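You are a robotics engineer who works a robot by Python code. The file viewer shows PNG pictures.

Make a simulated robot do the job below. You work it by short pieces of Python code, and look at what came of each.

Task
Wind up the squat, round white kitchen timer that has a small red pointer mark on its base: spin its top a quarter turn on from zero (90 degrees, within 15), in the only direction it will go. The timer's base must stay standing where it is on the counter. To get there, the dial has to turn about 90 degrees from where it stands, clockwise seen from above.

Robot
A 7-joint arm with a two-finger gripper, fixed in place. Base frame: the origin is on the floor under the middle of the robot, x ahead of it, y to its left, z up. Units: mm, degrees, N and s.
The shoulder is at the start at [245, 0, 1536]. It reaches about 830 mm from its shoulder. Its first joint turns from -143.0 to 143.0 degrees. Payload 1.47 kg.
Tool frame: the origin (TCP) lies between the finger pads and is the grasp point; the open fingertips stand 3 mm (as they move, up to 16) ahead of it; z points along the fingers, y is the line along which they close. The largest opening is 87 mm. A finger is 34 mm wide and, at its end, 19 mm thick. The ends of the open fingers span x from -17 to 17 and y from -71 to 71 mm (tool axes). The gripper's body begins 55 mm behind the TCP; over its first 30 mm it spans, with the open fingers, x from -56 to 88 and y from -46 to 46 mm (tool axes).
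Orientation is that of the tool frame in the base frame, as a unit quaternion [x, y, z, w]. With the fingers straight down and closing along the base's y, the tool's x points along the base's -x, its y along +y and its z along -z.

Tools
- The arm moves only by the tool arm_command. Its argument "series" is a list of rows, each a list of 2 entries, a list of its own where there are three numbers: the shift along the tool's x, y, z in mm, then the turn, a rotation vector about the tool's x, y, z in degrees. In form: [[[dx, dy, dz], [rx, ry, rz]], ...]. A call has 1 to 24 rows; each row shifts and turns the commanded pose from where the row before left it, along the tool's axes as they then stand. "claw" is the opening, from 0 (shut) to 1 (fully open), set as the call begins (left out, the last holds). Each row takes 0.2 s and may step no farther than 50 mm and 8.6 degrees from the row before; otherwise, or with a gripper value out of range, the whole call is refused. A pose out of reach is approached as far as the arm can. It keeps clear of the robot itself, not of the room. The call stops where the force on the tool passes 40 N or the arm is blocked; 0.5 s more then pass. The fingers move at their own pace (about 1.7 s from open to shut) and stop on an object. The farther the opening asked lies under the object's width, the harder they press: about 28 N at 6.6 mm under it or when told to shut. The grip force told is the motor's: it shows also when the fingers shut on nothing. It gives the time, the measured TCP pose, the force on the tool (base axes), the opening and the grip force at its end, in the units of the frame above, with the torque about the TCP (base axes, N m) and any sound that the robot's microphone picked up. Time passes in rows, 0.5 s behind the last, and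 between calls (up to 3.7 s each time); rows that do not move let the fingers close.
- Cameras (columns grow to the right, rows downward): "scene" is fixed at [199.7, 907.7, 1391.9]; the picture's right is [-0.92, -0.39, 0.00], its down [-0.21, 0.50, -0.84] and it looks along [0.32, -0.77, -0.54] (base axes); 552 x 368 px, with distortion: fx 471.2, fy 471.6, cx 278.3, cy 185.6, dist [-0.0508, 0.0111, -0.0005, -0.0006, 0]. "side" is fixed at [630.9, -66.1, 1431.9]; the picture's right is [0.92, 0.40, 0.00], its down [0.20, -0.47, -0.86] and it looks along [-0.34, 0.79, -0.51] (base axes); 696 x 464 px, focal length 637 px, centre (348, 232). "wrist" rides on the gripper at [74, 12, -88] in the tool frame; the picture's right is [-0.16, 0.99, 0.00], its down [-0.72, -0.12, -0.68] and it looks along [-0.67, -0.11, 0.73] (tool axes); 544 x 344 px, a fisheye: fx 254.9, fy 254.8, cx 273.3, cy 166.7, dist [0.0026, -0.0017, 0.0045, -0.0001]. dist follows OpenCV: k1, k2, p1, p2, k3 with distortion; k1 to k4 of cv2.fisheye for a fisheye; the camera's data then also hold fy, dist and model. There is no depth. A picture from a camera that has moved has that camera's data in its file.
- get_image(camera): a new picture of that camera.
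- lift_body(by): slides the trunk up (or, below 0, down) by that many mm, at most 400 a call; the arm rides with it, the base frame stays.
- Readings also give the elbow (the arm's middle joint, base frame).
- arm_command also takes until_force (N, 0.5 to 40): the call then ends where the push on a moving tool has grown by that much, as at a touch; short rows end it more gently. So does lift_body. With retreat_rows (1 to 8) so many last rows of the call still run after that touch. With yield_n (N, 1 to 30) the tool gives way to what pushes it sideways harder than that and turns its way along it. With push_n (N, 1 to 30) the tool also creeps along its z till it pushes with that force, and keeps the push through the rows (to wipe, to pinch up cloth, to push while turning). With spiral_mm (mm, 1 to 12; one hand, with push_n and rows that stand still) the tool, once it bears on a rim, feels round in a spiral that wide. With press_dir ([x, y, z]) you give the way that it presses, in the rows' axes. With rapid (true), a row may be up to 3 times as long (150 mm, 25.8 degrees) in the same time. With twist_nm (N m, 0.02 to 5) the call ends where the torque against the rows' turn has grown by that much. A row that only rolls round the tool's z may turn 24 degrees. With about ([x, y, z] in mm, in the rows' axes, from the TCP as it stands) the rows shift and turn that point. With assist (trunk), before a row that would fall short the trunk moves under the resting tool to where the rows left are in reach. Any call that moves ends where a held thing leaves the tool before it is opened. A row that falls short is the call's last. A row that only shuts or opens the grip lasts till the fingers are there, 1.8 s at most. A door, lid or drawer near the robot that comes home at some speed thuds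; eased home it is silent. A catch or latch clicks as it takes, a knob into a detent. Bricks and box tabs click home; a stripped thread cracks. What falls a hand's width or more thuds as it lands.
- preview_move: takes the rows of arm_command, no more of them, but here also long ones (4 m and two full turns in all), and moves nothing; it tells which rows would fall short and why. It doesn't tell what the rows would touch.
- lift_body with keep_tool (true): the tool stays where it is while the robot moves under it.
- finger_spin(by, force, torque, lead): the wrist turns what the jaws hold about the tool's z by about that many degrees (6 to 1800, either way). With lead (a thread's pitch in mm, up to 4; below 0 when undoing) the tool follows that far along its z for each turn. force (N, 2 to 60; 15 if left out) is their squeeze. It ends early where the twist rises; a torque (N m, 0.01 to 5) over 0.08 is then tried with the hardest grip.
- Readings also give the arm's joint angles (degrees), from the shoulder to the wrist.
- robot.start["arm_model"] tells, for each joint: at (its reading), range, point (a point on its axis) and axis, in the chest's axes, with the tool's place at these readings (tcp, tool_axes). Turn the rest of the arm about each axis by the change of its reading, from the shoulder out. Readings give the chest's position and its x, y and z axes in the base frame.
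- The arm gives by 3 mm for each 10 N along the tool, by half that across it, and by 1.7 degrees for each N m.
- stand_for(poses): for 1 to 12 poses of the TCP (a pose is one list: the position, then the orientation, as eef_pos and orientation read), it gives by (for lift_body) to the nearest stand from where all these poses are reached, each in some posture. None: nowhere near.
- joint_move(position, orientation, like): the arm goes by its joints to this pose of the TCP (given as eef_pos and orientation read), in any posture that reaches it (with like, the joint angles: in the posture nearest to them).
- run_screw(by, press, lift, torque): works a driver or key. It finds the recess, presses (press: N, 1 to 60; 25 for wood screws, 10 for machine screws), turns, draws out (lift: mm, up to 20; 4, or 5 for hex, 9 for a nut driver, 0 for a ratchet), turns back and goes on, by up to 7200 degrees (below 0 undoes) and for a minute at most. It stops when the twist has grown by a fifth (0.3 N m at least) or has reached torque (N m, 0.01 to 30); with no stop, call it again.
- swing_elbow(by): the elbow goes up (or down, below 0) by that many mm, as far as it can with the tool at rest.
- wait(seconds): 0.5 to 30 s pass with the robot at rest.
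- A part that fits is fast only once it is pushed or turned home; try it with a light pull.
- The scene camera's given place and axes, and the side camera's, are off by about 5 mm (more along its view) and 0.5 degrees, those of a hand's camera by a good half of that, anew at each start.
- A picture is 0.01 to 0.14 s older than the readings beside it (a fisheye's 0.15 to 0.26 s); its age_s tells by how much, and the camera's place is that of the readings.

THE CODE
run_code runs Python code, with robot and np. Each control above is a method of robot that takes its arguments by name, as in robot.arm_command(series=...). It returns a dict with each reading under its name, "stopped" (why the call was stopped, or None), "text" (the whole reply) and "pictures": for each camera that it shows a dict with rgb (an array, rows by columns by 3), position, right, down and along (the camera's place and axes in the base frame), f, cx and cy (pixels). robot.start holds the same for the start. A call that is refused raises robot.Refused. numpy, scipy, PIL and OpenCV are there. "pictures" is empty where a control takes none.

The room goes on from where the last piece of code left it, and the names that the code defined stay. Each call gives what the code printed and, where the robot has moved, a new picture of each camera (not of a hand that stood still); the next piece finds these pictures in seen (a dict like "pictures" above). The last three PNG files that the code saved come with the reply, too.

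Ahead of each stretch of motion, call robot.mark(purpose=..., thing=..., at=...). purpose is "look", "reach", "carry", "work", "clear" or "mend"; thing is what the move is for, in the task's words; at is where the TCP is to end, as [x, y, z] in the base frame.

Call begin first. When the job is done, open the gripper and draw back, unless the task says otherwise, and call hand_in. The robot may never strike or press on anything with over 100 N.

Request:
begin()

```text
The code runs in /workdir/runs/start0.
t: 0.0
eef_pos: [385.3, 276.1, 1100.4]
orientation: [-0.001, 1.0, 0.001, 0.0]
wrist_force: [0.8, -0.3, 0.5]
moment: [-0.01, 0.01, 0.0]
grip_width: 86.7
grasp_force: 0.0
joint angles: [-73.4, 7.2, 35.2, 29.3, 82.9, -39.3, 102.7]
elbow: [423.2, 119.7, 1285.8]
trunk travel left (down, up): [-826.0, 414.0]
chest position: [0.7, -0.9, 1451.3]
chest axes: [[1.0, 0.0004, 0.0], [-0.0004, 1.0, 0.0], [0.0, 0.0, 1.0]]
at 0 s; pictures: scene, wrist, side
```

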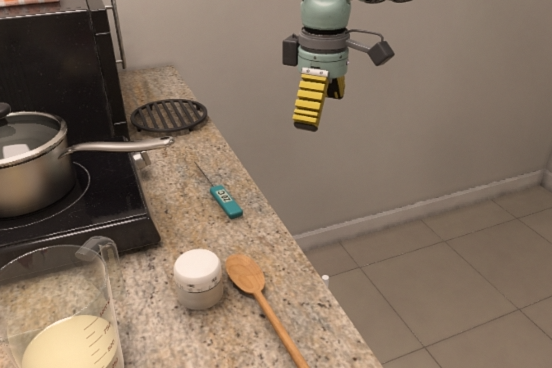

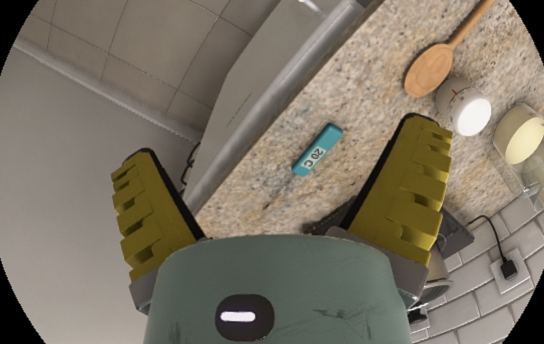

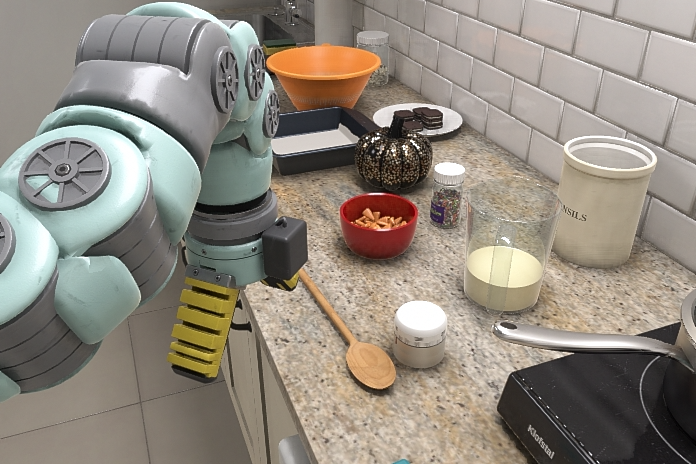

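```python
from PIL import Image
import cv2
P=robot.start['pictures']
for k,v in P.items():
    print(k,{a:b for a,b in v.items() if a!='rgb'})
print({k:v for k,v in robot.start.items() if k not in('pictures',)})
def crop(p,box,s,name):
    im=Image.fromarray(np.asarray(p['rgb']).astype(np.uint8)).crop(box)
    im=im.resize((im.width*s,im.height*s),Image.BICUBIC); im.save(name)
crop(P['scene'],(160,235,240,320),10,'a.png')
crop(P['side'],(380,290,460,380),10,'b.png')
crop(P['wrist'],(425,65,505,145),10,'c.png')
```

```text
scene {'position': array([ 199.7,  907.7, 1391.9]), 'right': array([-0.9225, -0.386 ,  0.    ]), 'down': array([-0.2102,  0.5024, -0.8387]), 'along': array([ 0.3237, -0.7737, -0.5446]), 'f': 471.2, 'cx': 278.3, 'cy': 185.6, 'fy': 471.6, 'dist': array([-0.0508,  0.0111, -0.0005, -0.0006,  0.    ]), 'model': 'radial', 'age_s': 0.072}
wrist {'position': array([ 312.3,  287.2, 1191. ]), 'right': array([0.1563, 0.9877, 0.0014]), 'down': array([ 0.7232, -0.1154,  0.6809]), 'along': array([ 0.6727, -0.1054, -0.7324]), 'f': 254.9, 'cx': 273.3, 'cy': 166.7, 'fy': 254.8, 'dist': array([ 0.0026, -0.0017,  0.0045, -0.0001]), 'model': 'fisheye', 'age_s': 0.228}
side {'position': array([ 630.9,  -66.1, 1431.9]), 'right': array([0.9166, 0.3998, 0.    ]), 'down': array([ 0.2043, -0.4685, -0.8595]), 'along': array([-0.3436,  0.7878, -0.5111]), 'f': 637.4, 'cx': 348.0, 'cy': 232.0, 'age_s': 0.119}
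{'stopped': None, 'text': 't: 0.0\neef_pos: [385.3, 276.1, 1100.4]\norientation: [-0.001, 1.0, 0.001, 0.0]\nwrist_force: [0.8, -0.3, 0.5]\nmoment: [-0.01, 0.01, 0.0]\ngrip_width: 86.7\ngrasp_force: 0.0\njoint angles: [-73.4, 7.2, 35.2, 29.3, 82.9, -39.3, 102.7]\nelbow: [423.2, 119.7, 1285.8]\ntrunk travel left (down, up): [-826.0, 414.0]\nchest position: [0.7, -0.9, 1451.3]\nchest axes: [[1.0, 0.0004, 0.0], [-0.0004, 1.0, 0.0], [0.0, 0.0, 1.0]]', 't': 0.0, 'eef_pos': [385.3, 276.1, 1100.4], 'orientation': [-0.001, 1.0, 0.001, 0.0], 'wrist_force': [0.8, -0.3, 0.5], 'moment': [-0.01, 0.01, 0.0], 'grip_width': 86.7, 'grasp_force': 0.0, 'joint angles': [-73.4, 7.2, 35.2, 29.3, 82.9, -39.3, 102.7], 'elbow': [423.2, 119.7, 1285.8], 'trunk travel left (down, up)': [-826.0, 414.0], 'chest position': [0.7, -0.9, 1451.3], 'chest axes': [[1.0, 0.0004, 0.0], [-0.0004, 1.0, 0.0], [0.0, 0.0, 1.0]], 'arm_model': {'at': [-73.41, 7.18, 35.16, 29.33, 82.85, -39.34, 102.66], 'range': [[-141.0, 141.0], [-24.0, 37.0], [-36.0, 36.0], [-17.0, 37.0], [-164.0, 164.0], [-39.0, 39.0], [-172.0, 172.0]], 'point': [[245.0, 0.0, 85.0], [250.0, 16.8, -92.1], [284.9, 39.1, -171.5], [421.0, 120.1, -166.8], [411.9, 160.5, -144.7], [385.9, 276.0, -167.6], [385.9, 276.0, -227.6]], 'axis': [[0.0, 0.0, -1.0], [2.8751, -0.8567, 0.0], [-0.5312, -1.7828, -0.7345], [0.8957, -1.7101, 3.5033], [-0.1942, 0.8611, 0.47], [2.9265, 0.6598, 0.0002], [0.0, 0.0001, -1.0]], 'slides': [False, False, False, False, False, False, False], 'tcp': [385.9, 276.0, -350.0], 'tool_axes': [[-1.0, -0.0008, 0.0], [-0.0008, 1.0, 0.0001], [0.0, 0.0001, -1.0]]}}
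at 0 s; pictures: a.png, b.png, c.png
```

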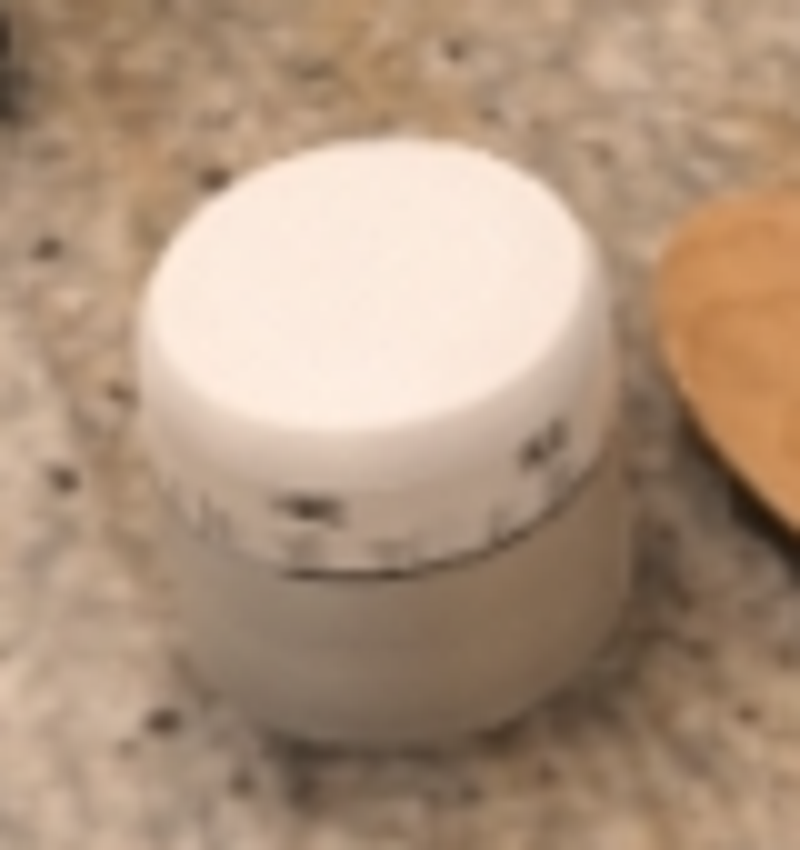

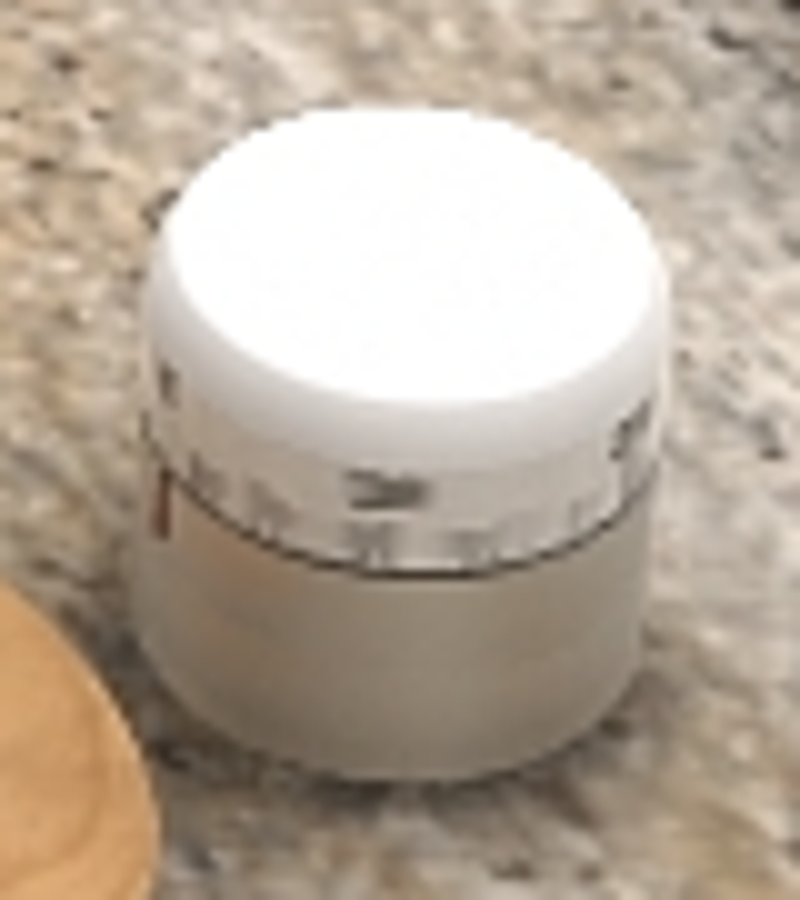

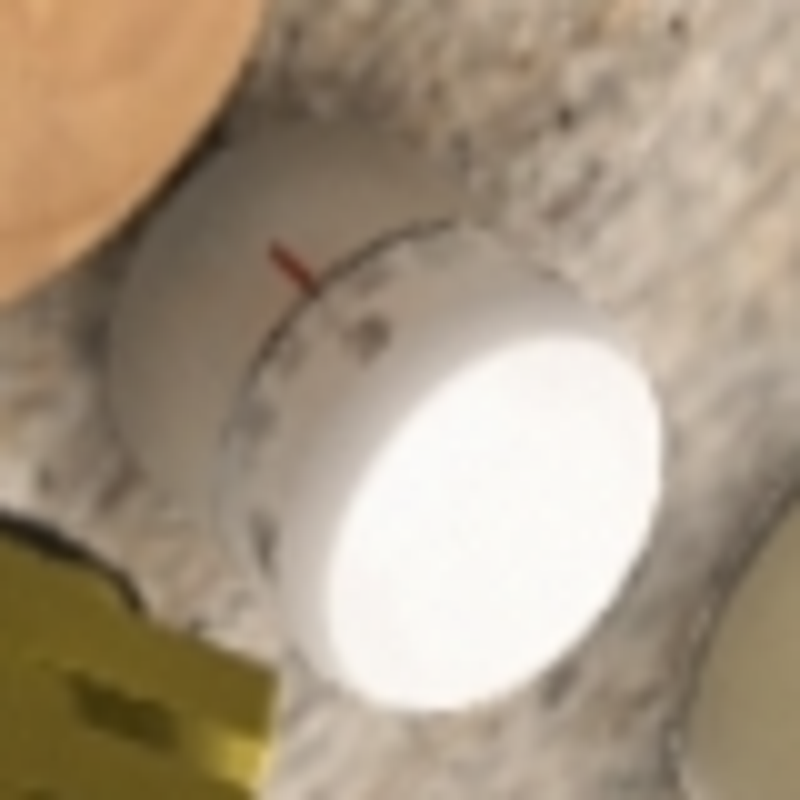

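```python
from scipy.optimize import least_squares
from scipy.spatial.transform import Rotation as R
def camR(p): return np.array([p['right'],p['down'],p['along']],float)
def K(p): return np.array([[p['f'],0,p['cx']],[0,p.get('fy',p['f']),p['cy']],[0,0,1.]])
def proj(p,X):
    X=np.atleast_2d(np.array(X,float)); c=(X-p['position'])@camR(p).T
    m=p.get('model')
    if m=='fisheye':
        return cv2.fisheye.projectPoints(c.reshape(-1,1,3),np.zeros(3),np.zeros(3),K(p),np.array(p['dist'],float))[0].reshape(-1,2)
    d=np.array(p.get('dist',np.zeros(5)),float)
    return cv2.projectPoints(c.reshape(-1,1,3),np.zeros(3),np.zeros(3),K(p),d)[0].reshape(-1,2)
def ray(p,uv):
    uv=np.array(uv,float).reshape(-1,1,2)
    if p.get('model')=='fisheye': n=cv2.fisheye.undistortPoints(uv,K(p),np.array(p['dist'],float))
    else: n=cv2.undistortPoints(uv,K(p),np.array(p.get('dist',np.zeros(5)),float))
    n=np.append(n.reshape(2),1)@camR(p); return n/np.linalg.norm(n)
def tri(obs):
    A=np.zeros((3,3));b=np.zeros(3)
    for p,uv in obs:
        d=ray(p,uv);M=np.eye(3)-np.outer(d,d);A+=M;b+=M@p['position']
    X=np.linalg.solve(A,b)
    return X,[np.round(proj(p,X)[0]-uv,1) for p,uv in obs]
def onz(p,uv,z):
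    d=ray(p,uv);return p['position']+d*(z-p['position'][2])/d[2]
top=[(P['scene'],(160+37.0-.5,235+28.3-.5)),(P['side'],(380+41.3,290+25.3)),(P['wrist'],(425+49.6-.5,65+52.3-.5))]
print(tri(top)); print(tri(top[:2]),tri(top[1:]),tri(top[::2]))
print('red low',tri([(P['side'],(380+16.0,290+53.7)),(P['wrist'],(425+27.1-.5,65+24.5-.5))]))
print('red hi',tri([(P['side'],(380+16.8,290+47.2)),(P['wrist'],(425+31.5-.5,65+29.0-.5))]))
print('therm',tri([(P['scene'],(224,195)),(P['wrist'],(313,157))]))
print('spoon',tri([(P['scene'],(245,273)),(P['wrist'],(428,70)),(P['side'],(371,365))]))
print('pan handle',tri([(P['scene'],(166,141)),(P['side'],(508,326))]))
```

```text
(array([475.18748131, 517.73318965, 965.28898074]), [array([3.7, 1.2]), array([ 3.6, -2.2]), array([-1.2,  0.6])])
(array([476.34155756, 515.99058965, 964.76160912]), [array([3.6, 0.5]), array([ 4. , -0.7])]) (array([472.40300211, 515.68452851, 965.6567496 ]), [array([ 0.8, -2. ]), array([-1.6, -1. ])]) (array([476.90871859, 520.03610627, 966.41486829]), [array([1.6, 1.4]), array([0.1, 2.1])])
red low (array([450.39275124, 493.82886601, 931.75833158]), [array([ 1.1, -1.9]), array([-1.7, -1. ])])
red hi (array([451.06105206, 493.80538969, 942.37170991]), [array([ 1.1, -2.2]), array([-1.9, -1.2])])
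therm (array([554.01327596, 306.44761978, 920.87759712]), [array([0.9, 1. ]), array([0.1, 1.7])])
spoon (array([433.11815376, 463.6264262 , 915.94340876]), [array([2.8, 0.7]), array([-0.9,  0.7]), array([ 3. , -1.2])])
pan handle (array([ 586.29747232,  402.76014228, 1069.28444128]), [array([2.4, 0.8]), array([ 3.9, -1.3])])
at 0 s; pictures: none, as the robot has not moved
```

```python
def ring(c,r,z,n=120):
    a=np.linspace(0,2*np.pi,n);return np.c_[c[0]+r*np.cos(a),c[1]+r*np.sin(a),np.full(n,z)]
def overlay(p,box,s,name,rings,off=0.5):
    im=Image.fromarray(np.asarray(p['rgb']).astype(np.uint8)).crop(box)
    im=np.array(im.resize((im.width*s,im.height*s),Image.BICUBIC))
    for rg in rings:
        uv=(proj(p,rg)+off-np.array(box[:2]))*s
        for u in uv: cv2.circle(im,(int(u[0]),int(u[1])),1,(0,160,255),-1)
    Image.fromarray(im).save(name)
for (p,uv),box,name,off in zip(top,[(160,235,240,320),(380,290,460,380),(425,65,505,145)],'abc',[.5,0,.5]):
    c=onz(p,uv,965.5);print(c)
    overlay(p,box,10,name+'.png',[ring(c,28,965.5),ring(c,31,958),ring(c,31,941),ring(c,31,908)],off)
```

```text
[480.76914771 517.72298189 965.5       ]
[472.67686102 511.86318469 965.5       ]
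[474.21758679 519.46003831 965.5       ]
at 0 s; pictures: a.png, b.png, c.png
```

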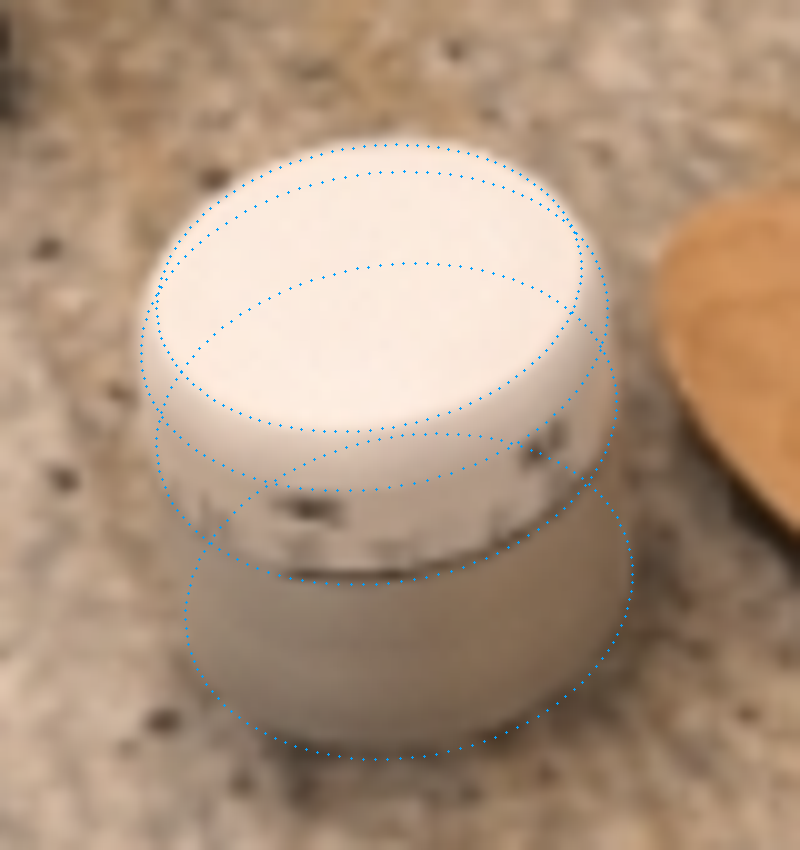

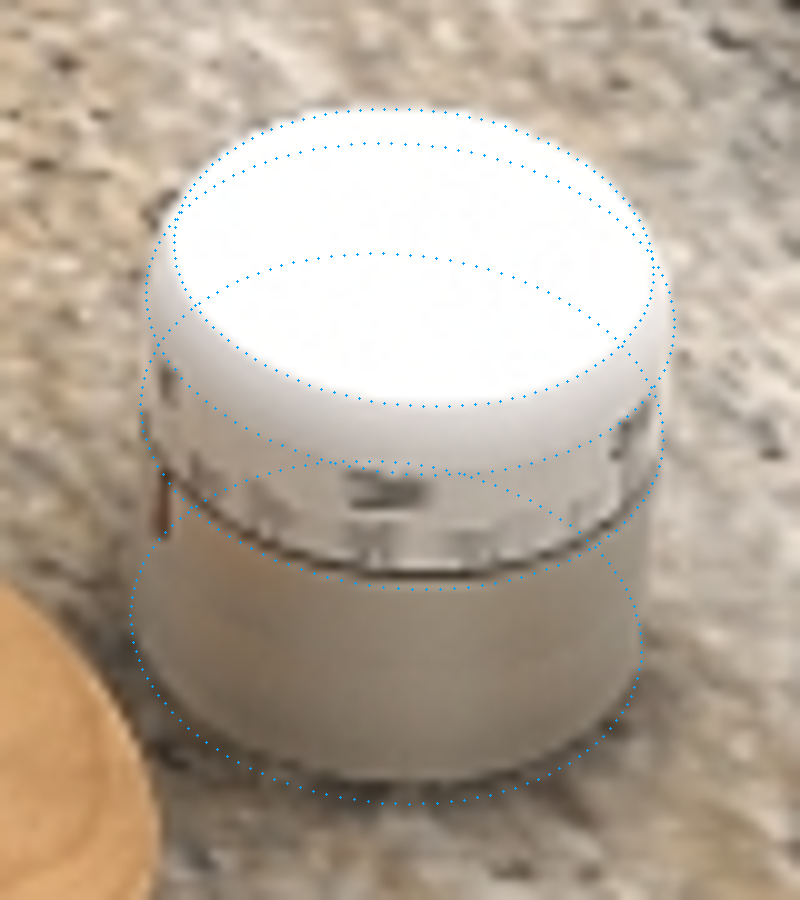

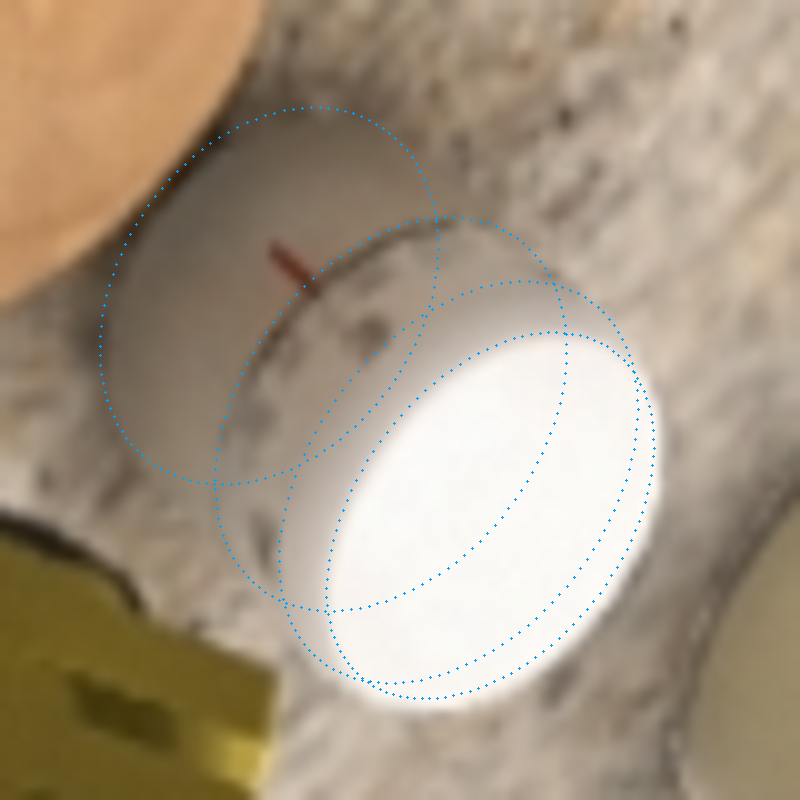

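```python
crop(P['side'],(440,160,600,330),5,'a.png')
crop(P['scene'],(0,220,160,368),5,'b.png')
crop(P['wrist'],(464,80,544,230),6,'c.png')
for uv in [(502,313),(464,288),(540,292)]: print('jug bottom',onz(P['side'],uv,910))
print('milk',tri([(P['side'],(504,266)),(P['scene'],(69,349))]))
def pose(pos,yaw):
    q=(R.from_euler('z',yaw,degrees=True)*R.from_quat([0,1,0,0])).as_quat()
    return list(map(float,pos))+list(map(float,q))
for y0 in (45,70,90):
    r=robot.stand_for(poses=[pose([474,517,1020],y0),pose([474,517,957],y0),pose([474,517,957],y0-45),pose([474,517,957],y0-92),pose([474,517,1060],y0-92)])
    print(y0,r['text'])
```

```text
jug bottom [549.97940359 627.88121026 910.        ]
jug bottom [489.58317771 662.90531129 910.        ]
jug bottom [588.34881427 695.69615698 910.        ]
milk (array([541.91937648, 684.49239029, 950.6715726 ]), [array([ 4.5, -1.8]), array([5.8, 1.5])])
45 by: None
70 by: None
90 by: None
at 0 s; pictures: scene, wrist, side, a.png, b.png, c.png
```

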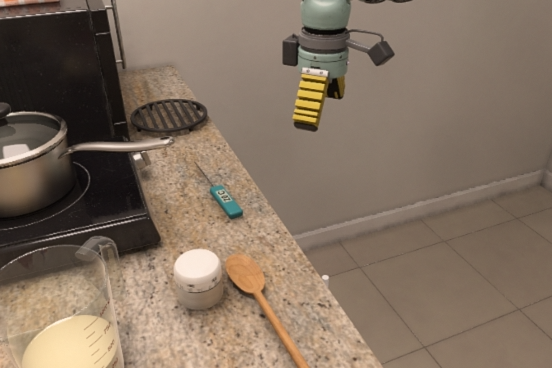

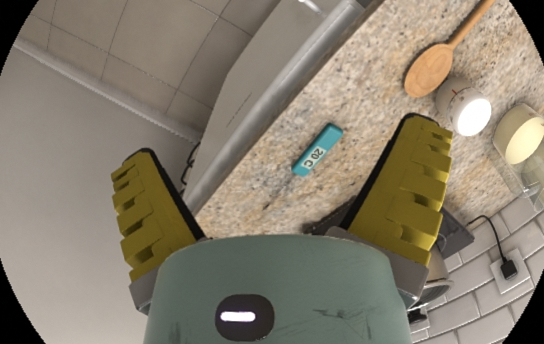

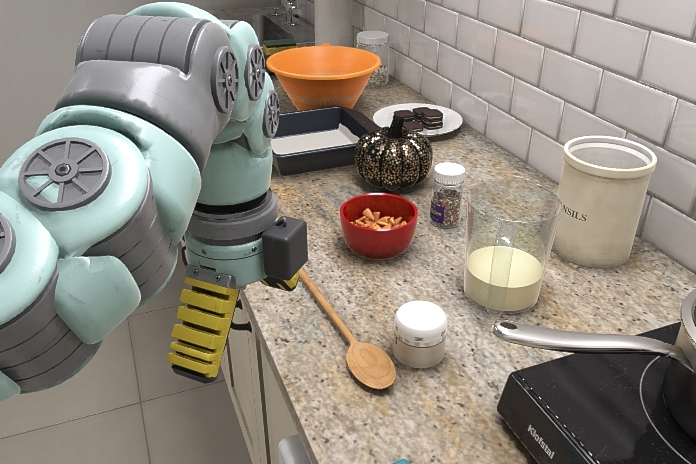

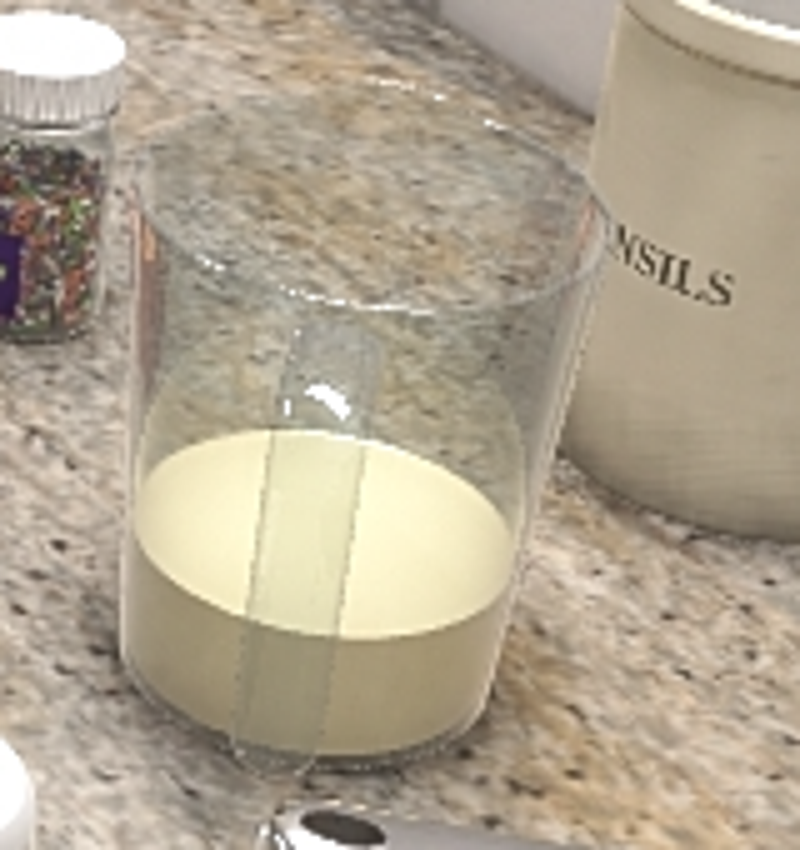

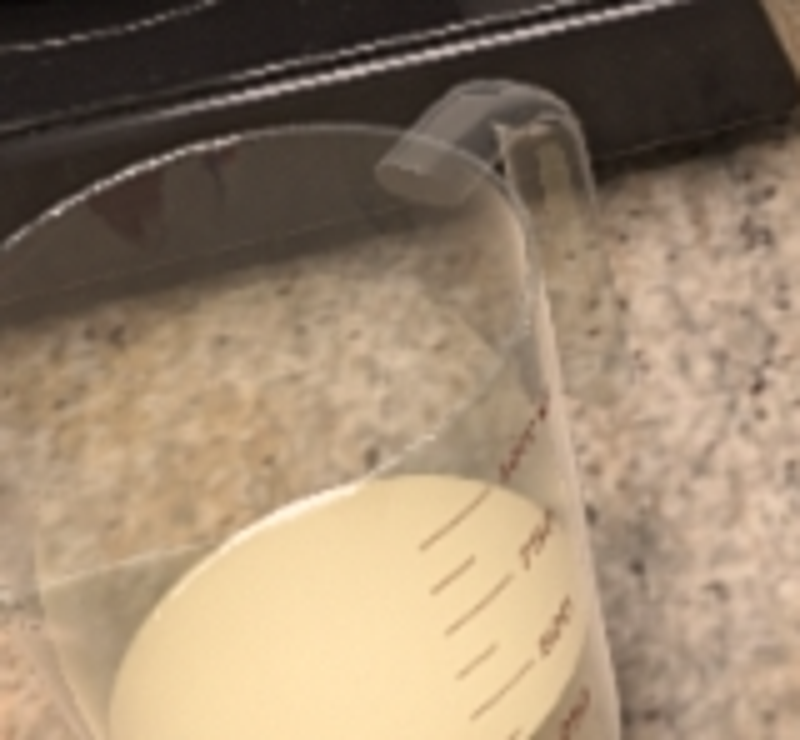

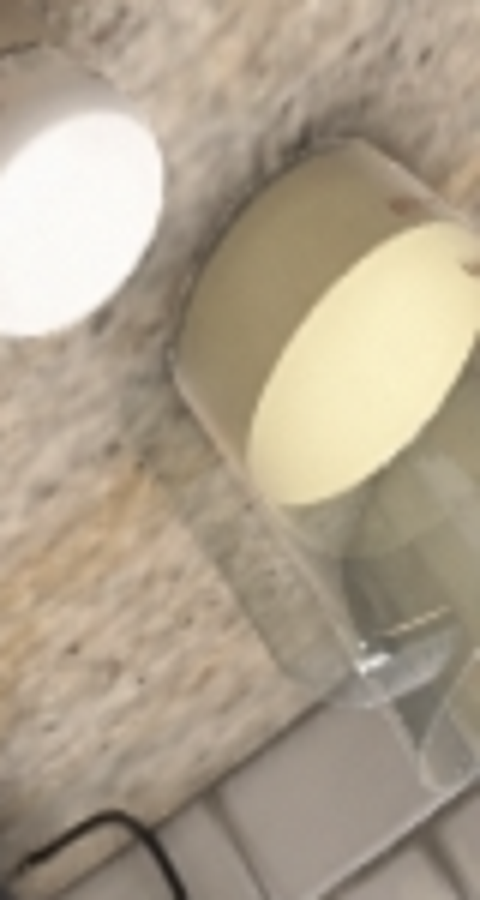

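```python
AM=robot.start['arm_model']
q0=np.array(AM['at']);rng=np.array(AM['range']);pts=np.array(AM['point']);axs=np.array(AM['axis'])
chest=np.array(robot.start['chest position'])
def fk(q,ch=chest,all=False):
    Rm=np.eye(3);t=np.zeros(3);js=[]
    for i in range(7):
        js.append(Rm@pts[i]+t+ch)
        Ri=R.from_rotvec(axs[i]*np.radians(q[i]-q0[i])).as_matrix()
        t=t+Rm@(pts[i]-Ri@pts[i]);Rm=Rm@Ri
    p=Rm@np.array(AM['tcp'])+t+ch;T=Rm@np.array(AM['tool_axes']).T
    return (p,T,js) if all else (p,T)
def ik(ps,qs,ch=chest,w=0.02):
    Rt=R.from_quat(ps[3:])
    def f(q):
        p,T=fk(q,ch);return np.r_[p-ps[:3],300*(Rt.inv()*R.from_matrix(T)).as_rotvec(),w*(q-qs)*np.linalg.norm(axs,axis=1)]
    s=least_squares(f,np.clip(qs,rng[:,0]+.01,rng[:,1]-.01),bounds=(rng[:,0],rng[:,1]))
    return s.x,np.linalg.norm(s.fun[:6])
np.set_printoptions(precision=1,suppress=True,linewidth=150)
for dz in (0,-100,-200,-300):
    ch=chest+[0,0,dz]
    for yaw in (90,45,0,-45):
        q,e=ik(np.array(pose([474,517,957],yaw)),q0,ch)
        print(dz,yaw,q,round(e,1),fk(q,ch,True)[2][3])
for yaw in (135,90,45,0,-45,-90):
    print(yaw,[robot.stand_for(poses=[pose([474,517,z],yaw)])['text'] for z in (957,1020,1060)])
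print('handle top',tri([(P['side'],(504,240)),(P['scene'],(105,240)),(P['wrist'],(524,191))]))
```

```text
0 90 [-78.8  12.1   7.6  14.1  10.8 -26.3 -19.5] 177.9 [ 344.8  205.5 1266.6]
0 45 [-78.8  12.1   7.6  14.1  10.8 -26.3  25.5] 177.9 [ 344.8  205.5 1266.7]
0 0 [-78.8  12.1   7.6  14.1  10.8 -26.3  70.5] 177.9 [ 344.8  205.5 1266.6]
0 -45 [-78.8  12.1   7.6  14.1  10.8 -26.3 115.5] 177.9 [ 344.8  205.5 1266.7]
-100 90 [-78.5  15.6   7.9  14.1  10.  -30.2 -20.6] 148.6 [ 349.4  217.8 1205.6]
-100 45 [-78.5  15.6   7.9  14.1  10.  -30.2  24.4] 148.6 [ 349.4  217.8 1205.6]
-100 0 [-78.5  15.6   7.9  14.1  10.  -30.2  69.4] 148.6 [ 349.4  217.8 1205.6]
-100 -45 [-78.5  15.6   7.9  14.1  10.  -30.2 114.4] 148.6 [ 349.4  217.8 1205.6]
-200 90 [-78.6  19.3   8.   14.1   8.5 -34.  -21.4] 135.8 [ 350.8  223.9 1149.3]
-200 45 [-78.6  19.3   8.   14.1   8.5 -34.   23.6] 135.8 [ 350.8  223.9 1149.3]
-200 0 [-78.6  19.3   8.   14.1   8.5 -34.   68.6] 135.9 [ 350.8  223.9 1149.3]
-200 -45 [-78.6  19.3   8.   14.1   8.5 -34.  113.6] 135.9 [ 350.8  223.9 1149.3]
-300 90 [-79.1  23.1   8.   14.1   6.2 -37.6 -22.2] 140.0 [ 348.3  222.4 1093.8]
-300 45 [-79.1  23.1   8.   14.1   6.2 -37.6  22.8] 140.0 [ 348.3  222.4 1093.8]
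-300 0 [-79.1  23.1   8.   14.1   6.2 -37.6  67.8] 140.0 [ 348.3  222.4 1093.8]
-300 -45 [-79.1  23.1   8.   14.1   6.2 -37.6 112.8] 140.0 [ 348.3  222.4 1093.8]
135 ['by: None', 'by: None', 'by: None']
90 ['by: None', 'by: None', 'by: None']
45 ['by: None', 'by: None', 'by: None']
0 ['by: None', 'by: None', 'by: None']
-45 ['by: None', 'by: None', 'by: None']
-90 ['by: None', 'by: None', 'by: None']
handle top (array([ 544.8,  597. , 1043.4]), [array([ 2.1, -3.2]), array([1.9, 0.6]), array([-1.5, -1.1])])
at 0 s; pictures: scene, wrist, side
```

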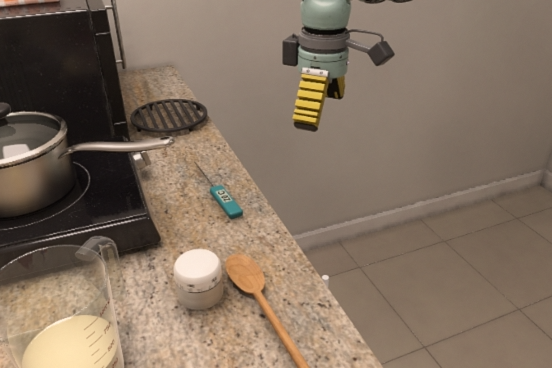

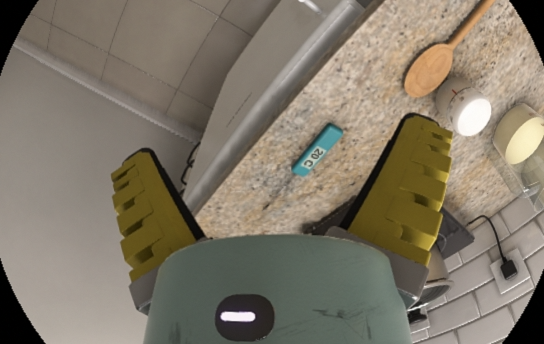

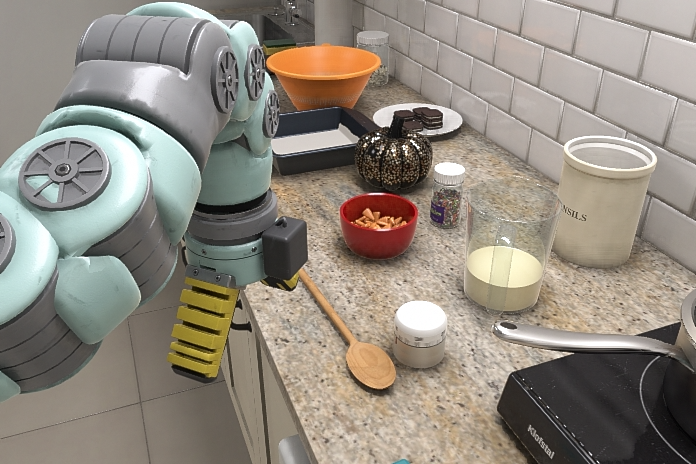

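```python
import time
def Rt(az,pitch,up=True):
    a,p=np.radians([az,pitch])
    z=np.array([np.cos(a)*np.cos(p),np.sin(a)*np.cos(p),-np.sin(p)])
    x=np.array([np.cos(a)*np.sin(p),np.sin(a)*np.sin(p),np.cos(p)])*(1 if up else -1)
    return R.from_matrix(np.c_[x,np.cross(z,x),z])
def pose2(pos,az,pitch,up=True): return [float(v) for v in pos]+[float(v) for v in Rt(az,pitch,up).as_quat()]
t0=time.time()
for pitch in (70,60,50,40,30,20):
    out=[]
    for az in (6,21,36,51,66,81,96,111,126):
        out.append(robot.stand_for(poses=[pose2([474,517,955],az,pitch)])['by'])
    print(pitch,out,round(time.time()-t0))
    if time.time()-t0>100: break
```

```text
70 [None, None, -300.0, -300.0, -300.0, -300.0, -300.0, None, None] 1
60 [None, -300.0, -300.0, -300.0, -300.0, -300.0, -300.0, -300.0, None] 2
50 [None, -300.0, -300.0, -200.0, -200.0, -200.0, -300.0, -300.0, None] 3
40 [-400.0, -300.0, -200.0, -200.0, -200.0, -200.0, -200.0, -300.0, -400.0] 4
30 [-400.0, -300.0, -300.0, -200.0, -200.0, -200.0, -300.0, -300.0, -400.0] 5
20 [-400.0, -300.0, -300.0, -200.0, -200.0, -200.0, -300.0, -300.0, -400.0] 6
at 0 s; pictures: scene, wrist, side
```

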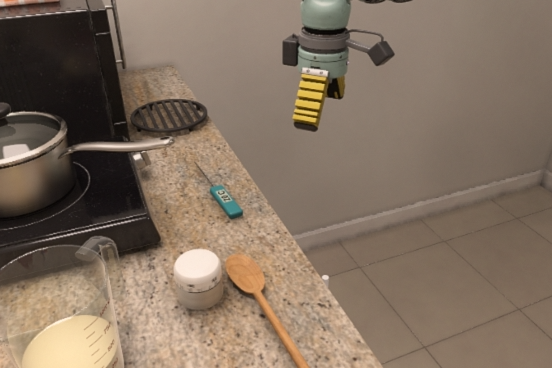

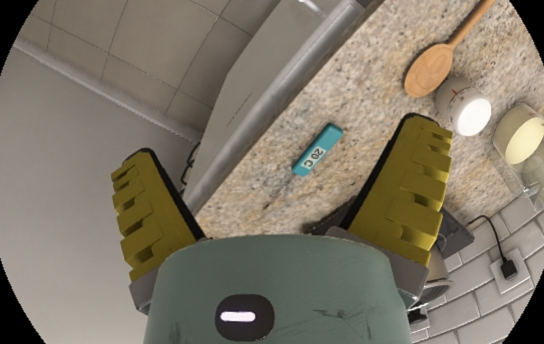

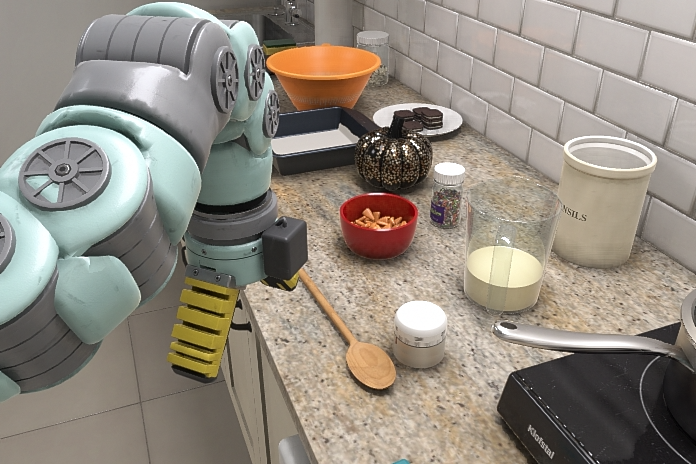

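```python
cur=robot.start['eef_pos']+robot.start['orientation']
for pitch in (68,65,62,60,57):
    out=[]
    for az in (8,12,16,20,24,66,108,112,116,120,124):
        out.append(robot.stand_for(poses=[pose2([474,517,958],az,pitch,False)])['by'])
    print(pitch,out)
arc=[pose2([474,517,958],az,60,False) for az in (112,90,66,43,20)]
print('arc',robot.stand_for(poses=arc)['by'],'with start',robot.stand_for(poses=arc+[cur])['by'])
print('with pre/post',robot.stand_for(poses=arc+[pose2([478,495,1015],112,60,False),pose2([440,500,1050],20,60,False)])['by'])
for dz in (100,200,250,300,350,400):
    print(dz,robot.stand_for(poses=[[cur[0],cur[1],cur[2]+dz]+cur[3:]])['by'])
for dz in (220,250,280,310,340,370,400,450,500):
    print('arc at',dz,robot.stand_for(poses=[[a[0],a[1],a[2]+dz]+a[3:] for a in arc])['by'])
for uv in [(243,292),(312,463)]: print('edge',onz(P['side'],uv,910))
for uv in [(178,68),(380,366)]: print('edge',onz(P['scene'],uv,910))
print('pan tip',tri([(P['scene'],(174,141)),(P['side'],(493,328))]))
print('pan root',tri([(P['scene'],(70,149)),(P['side'],(682,352))]))
crop(P['scene'],(260,0,420,140),6,'a.png')
crop(P['side'],(150,180,330,400),4,'b.png')
```

```text
68 [None, None, None, None, -300.0, -300.0, -300.0, None, None, None, None]
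65 [None, None, None, -300.0, -300.0, -300.0, -300.0, -300.0, None, None, None]
62 [None, None, -300.0, -300.0, -300.0, -300.0, -300.0, -300.0, -300.0, None, None]
60 [None, None, -300.0, -300.0, -300.0, -200.0, -300.0, -300.0, -300.0, -300.0, None]
57 [None, -300.0, -300.0, -300.0, -300.0, -200.0, -300.0, -300.0, -300.0, -300.0, None]
arc -300.0 with start None
with pre/post -300.0
100 100.0
200 200.0
250 300.0
300 300.0
350 400.0
400 400.0
arc at 220 -100.0
arc at 250 -100.0
arc at 280 -100.0
arc at 310 0.0
arc at 340 0.0
arc at 370 0.0
arc at 400 100.0
arc at 450 100.0
arc at 500 200.0
edge [211.8 531.5 910. ]
edge [427.  311.7 910. ]
edge [1026.1 -269.4  910. ]
edge [222.5 539.6 910. ]
pan tip (array([ 575.3,  396.7, 1068.3]), [array([3.1, 1. ]), array([ 5. , -1.6])])
pan root (array([ 732. ,  451.9, 1050.4]), [array([1.3, 0.8]), array([ 2.2, -1.2])])
at 0 s; pictures: scene, wrist, side, a.png, b.png
```

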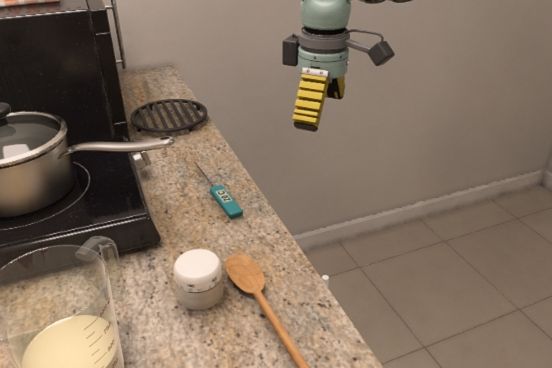

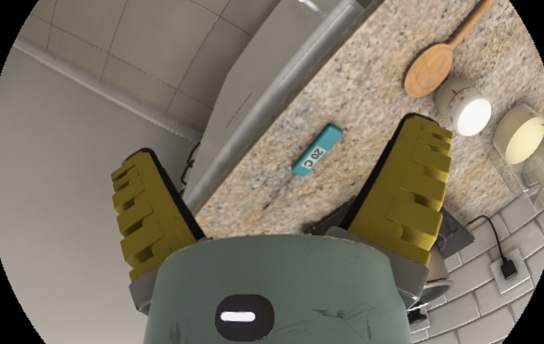

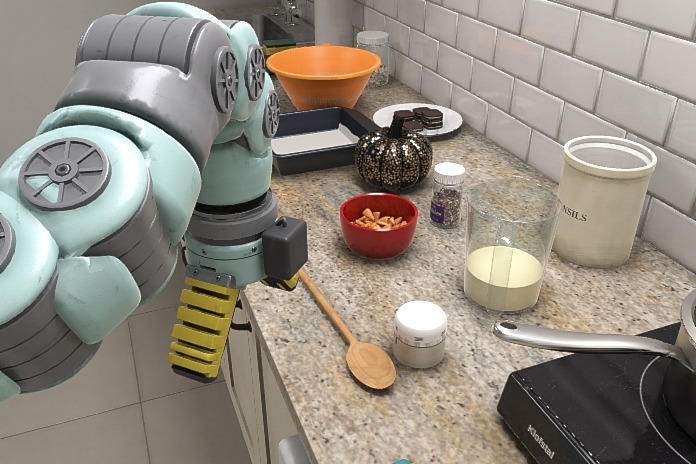

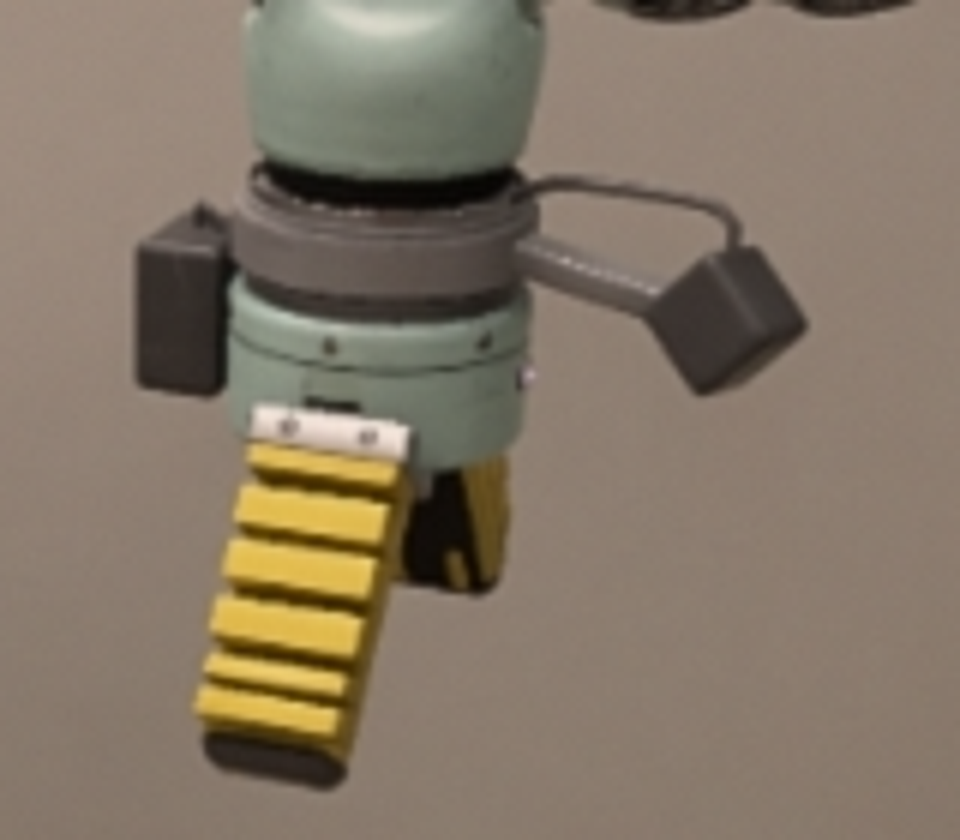

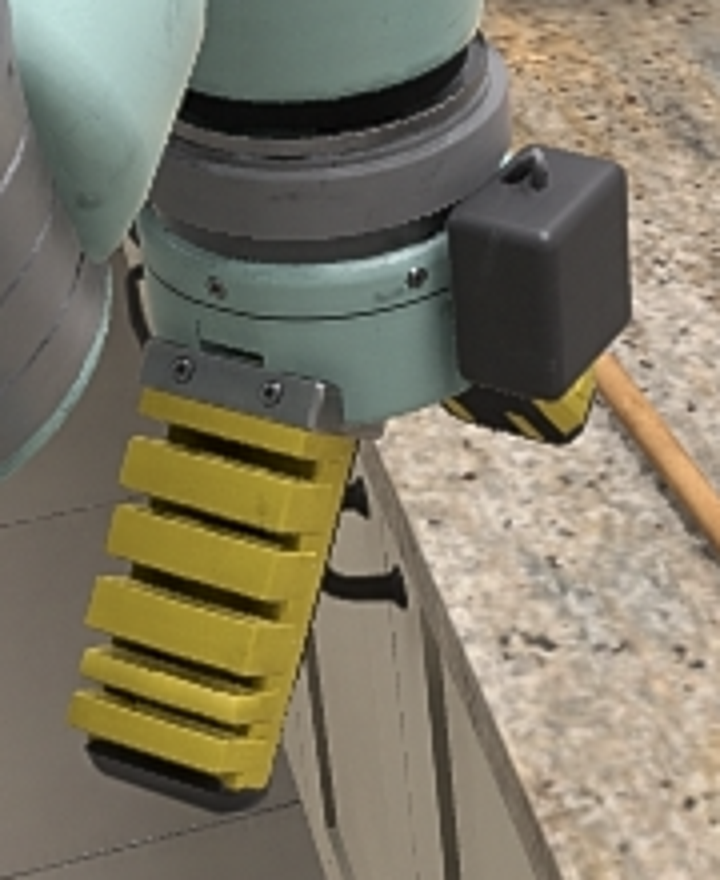

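```python
def rows_to(p0,R0,p1,R1,n=None,ease=True,vmax=35,wmax=7.5):
    p0=np.array(p0,float);p1=np.array(p1,float);rv=(R0.inv()*R1).as_rotvec()
    k=1.35 if ease else 1
    if n is None: n=max(2,int(np.ceil(k*max(np.linalg.norm(p1-p0)/vmax,np.degrees(np.linalg.norm(rv))/wmax))))
    w=np.ones(n)
    if ease:
        i=np.arange(n)+.5;w=np.minimum(1,np.minimum(i,n-i)/(0.25*n))
    s=np.r_[0,np.cumsum(w)/w.sum()]
    return rows_of([(p0+(p1-p0)*a,R0*R.from_rotvec(rv*a)) for a in s])
def rows_of(ps):
    return [[[float(v) for v in Ra.inv().apply(np.array(pb)-pa)],[float(v) for v in (Ra.inv()*Rb).as_rotvec(degrees=True)]] for (pa,Ra),(pb,Rb) in zip(ps[:-1],ps[1:])]
p0=np.array(cur[:3]);R0=R.from_quat(cur[3:])
for z in (1020,1040,1060):
  for f in (0.3,0.45,0.6,0.7,0.8):
    W=np.r_[p0[:2]+(np.array([478,500])-p0[:2])*f,z]
    print(W,[(az,[robot.stand_for(poses=[pose2(W+[0,0,d],az,60,False)])['by'] for d in (0,320)]) for az in (70,90,110)])
```

```text
[ 413.1  343.3 1020. ] [(70, [0.0, 100.0]), (90, [0.0, 100.0]), (110, [0.0, 100.0])]
[ 427.   376.9 1020. ] [(70, [0.0, 100.0]), (90, [0.0, 100.0]), (110, [0.0, -100.0])]
[ 440.9  410.4 1020. ] [(70, [0.0, 100.0]), (90, [0.0, -100.0]), (110, [-100.0, -100.0])]
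[ 450.2  432.8 1020. ] [(70, [-100.0, 100.0]), (90, [-100.0, -100.0]), (110, [-100.0, 0.0])]
[ 459.5  455.2 1020. ] [(70, [-100.0, 0.0]), (90, [-100.0, 0.0]), (110, [-100.0, 0.0])]
[ 413.1  343.3 1040. ] [(70, [0.0, 100.0]), (90, [0.0, 100.0]), (110, [0.0, 100.0])]
[ 427.   376.9 1040. ] [(70, [0.0, 100.0]), (90, [0.0, 100.0]), (110, [0.0, 100.0])]
[ 440.9  410.4 1040. ] [(70, [0.0, 100.0]), (90, [0.0, 100.0]), (110, [0.0, 0.0])]
[ 450.2  432.8 1040. ] [(70, [0.0, 100.0]), (90, [0.0, 100.0]), (110, [-100.0, 0.0])]
[ 459.5  455.2 1040. ] [(70, [-100.0, 0.0]), (90, [-100.0, 0.0]), (110, [-100.0, 0.0])]
[ 413.1  343.3 1060. ] [(70, [0.0, 100.0]), (90, [0.0, 100.0]), (110, [0.0, 100.0])]
[ 427.   376.9 1060. ] [(70, [0.0, 100.0]), (90, [0.0, 100.0]), (110, [0.0, 100.0])]
[ 440.9  410.4 1060. ] [(70, [0.0, 100.0]), (90, [0.0, 100.0]), (110, [0.0, 0.0])]
[ 450.2  432.8 1060. ] [(70, [0.0, 100.0]), (90, [0.0, 0.0]), (110, [-100.0, 0.0])]
[ 459.5  455.2 1060. ] [(70, [0.0, 0.0]), (90, [-100.0, 0.0]), (110, [-100.0, 0.0])]
at 0 s; pictures: scene, wrist, side
```

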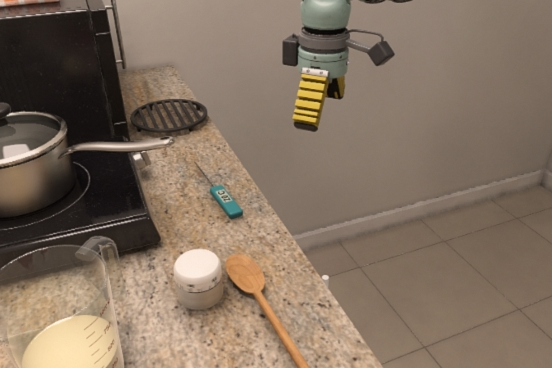

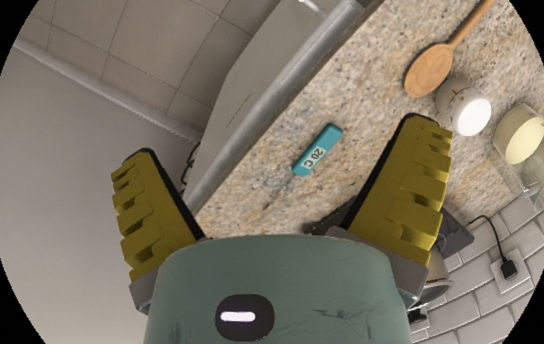

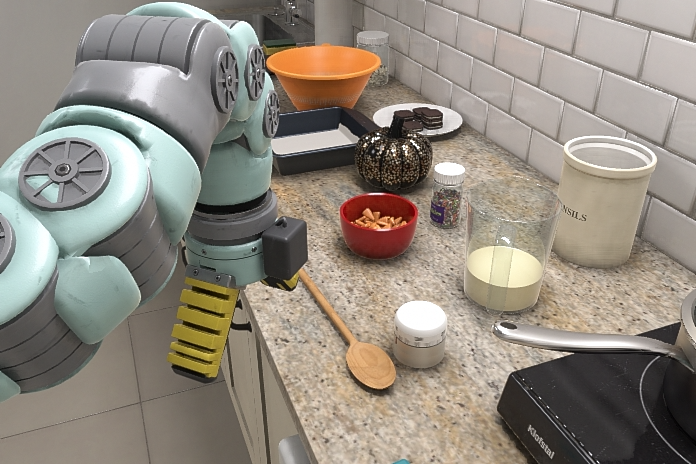

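```python
W=np.array([445,420,1060.])
print([(d,robot.stand_for(poses=[pose2(W+[0,0,d],105,60,False)])['by']) for d in (-20,0,100,200,300,335,360)])
rows=rows_to(p0,R0,W,Rt(105,60,False),wmax=8.2)
print(len(rows),max(np.linalg.norm(r[1]) for r in rows))
print(robot.preview_move(series=rows)['text'])
```

```text
[(-20, -100.0), (0, 0.0), (100, 0.0), (200, 0.0), (300, 0.0), (335, 0.0), (360, 0.0)]
18 7.954623523165824
every row is in reach
at 0 s; pictures: scene, wrist, side
```

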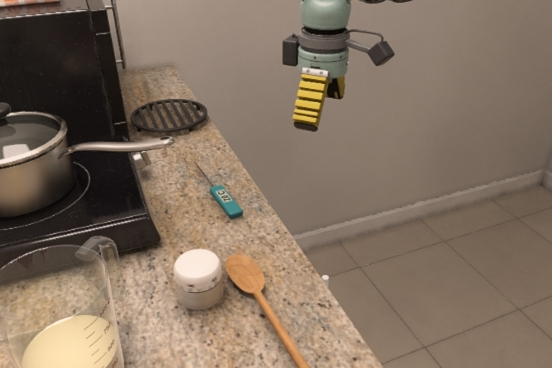

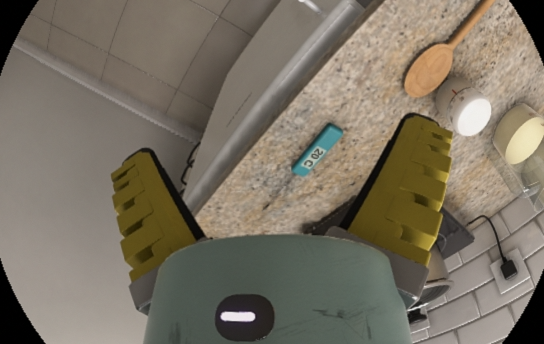

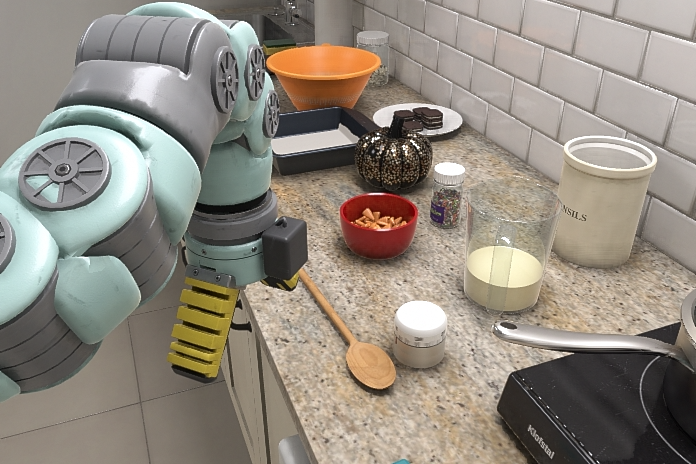

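```python
def avg(cam,n=6):
    ims=[robot.get_image(camera=cam)['pictures'][cam] for _ in range(n)]
    p=dict(ims[-1]);p['rgb']=np.mean([np.asarray(i['rgb'],float) for i in ims],0).round().astype(np.uint8);return p
S0={c:avg(c,4) for c in ('scene','side','wrist')}
W=np.array([445,420,1065.])
rows=rows_to(p0,R0,W,Rt(105,60,False),wmax=8.2)
robot.mark(purpose='reach',thing='kitchen timer',at=W.tolist())
r1=robot.arm_command(series=rows)
print(r1['text'])
```

```text
t: 4.0
eef_pos: [446.3, 419.5, 1065.8]
orientation: [0.767, -0.588, -0.202, -0.158]
wrist_force: [0.7, -0.1, -0.3]
moment: [-0.01, -0.03, 0.0]
grip_width: 86.7
grasp_force: 0.1
joint angles: [-81.4, 10.2, 24.6, 17.2, 61.3, -27.5, -38.8]
elbow: [413.8, 167.3, 1230.9]
joints allow a turn about the tool's z of: [210.0, -130.0]
trunk travel left (down, up): [-826.0, 414.0]
chest position: [0.7, -0.9, 1451.7]
chest axes: [[1.0, 0.0, 0.0], [0.0, 1.0, 0.0], [0.0, 0.0, 1.0]]
at 4 s; pictures: scene, wrist, side
```

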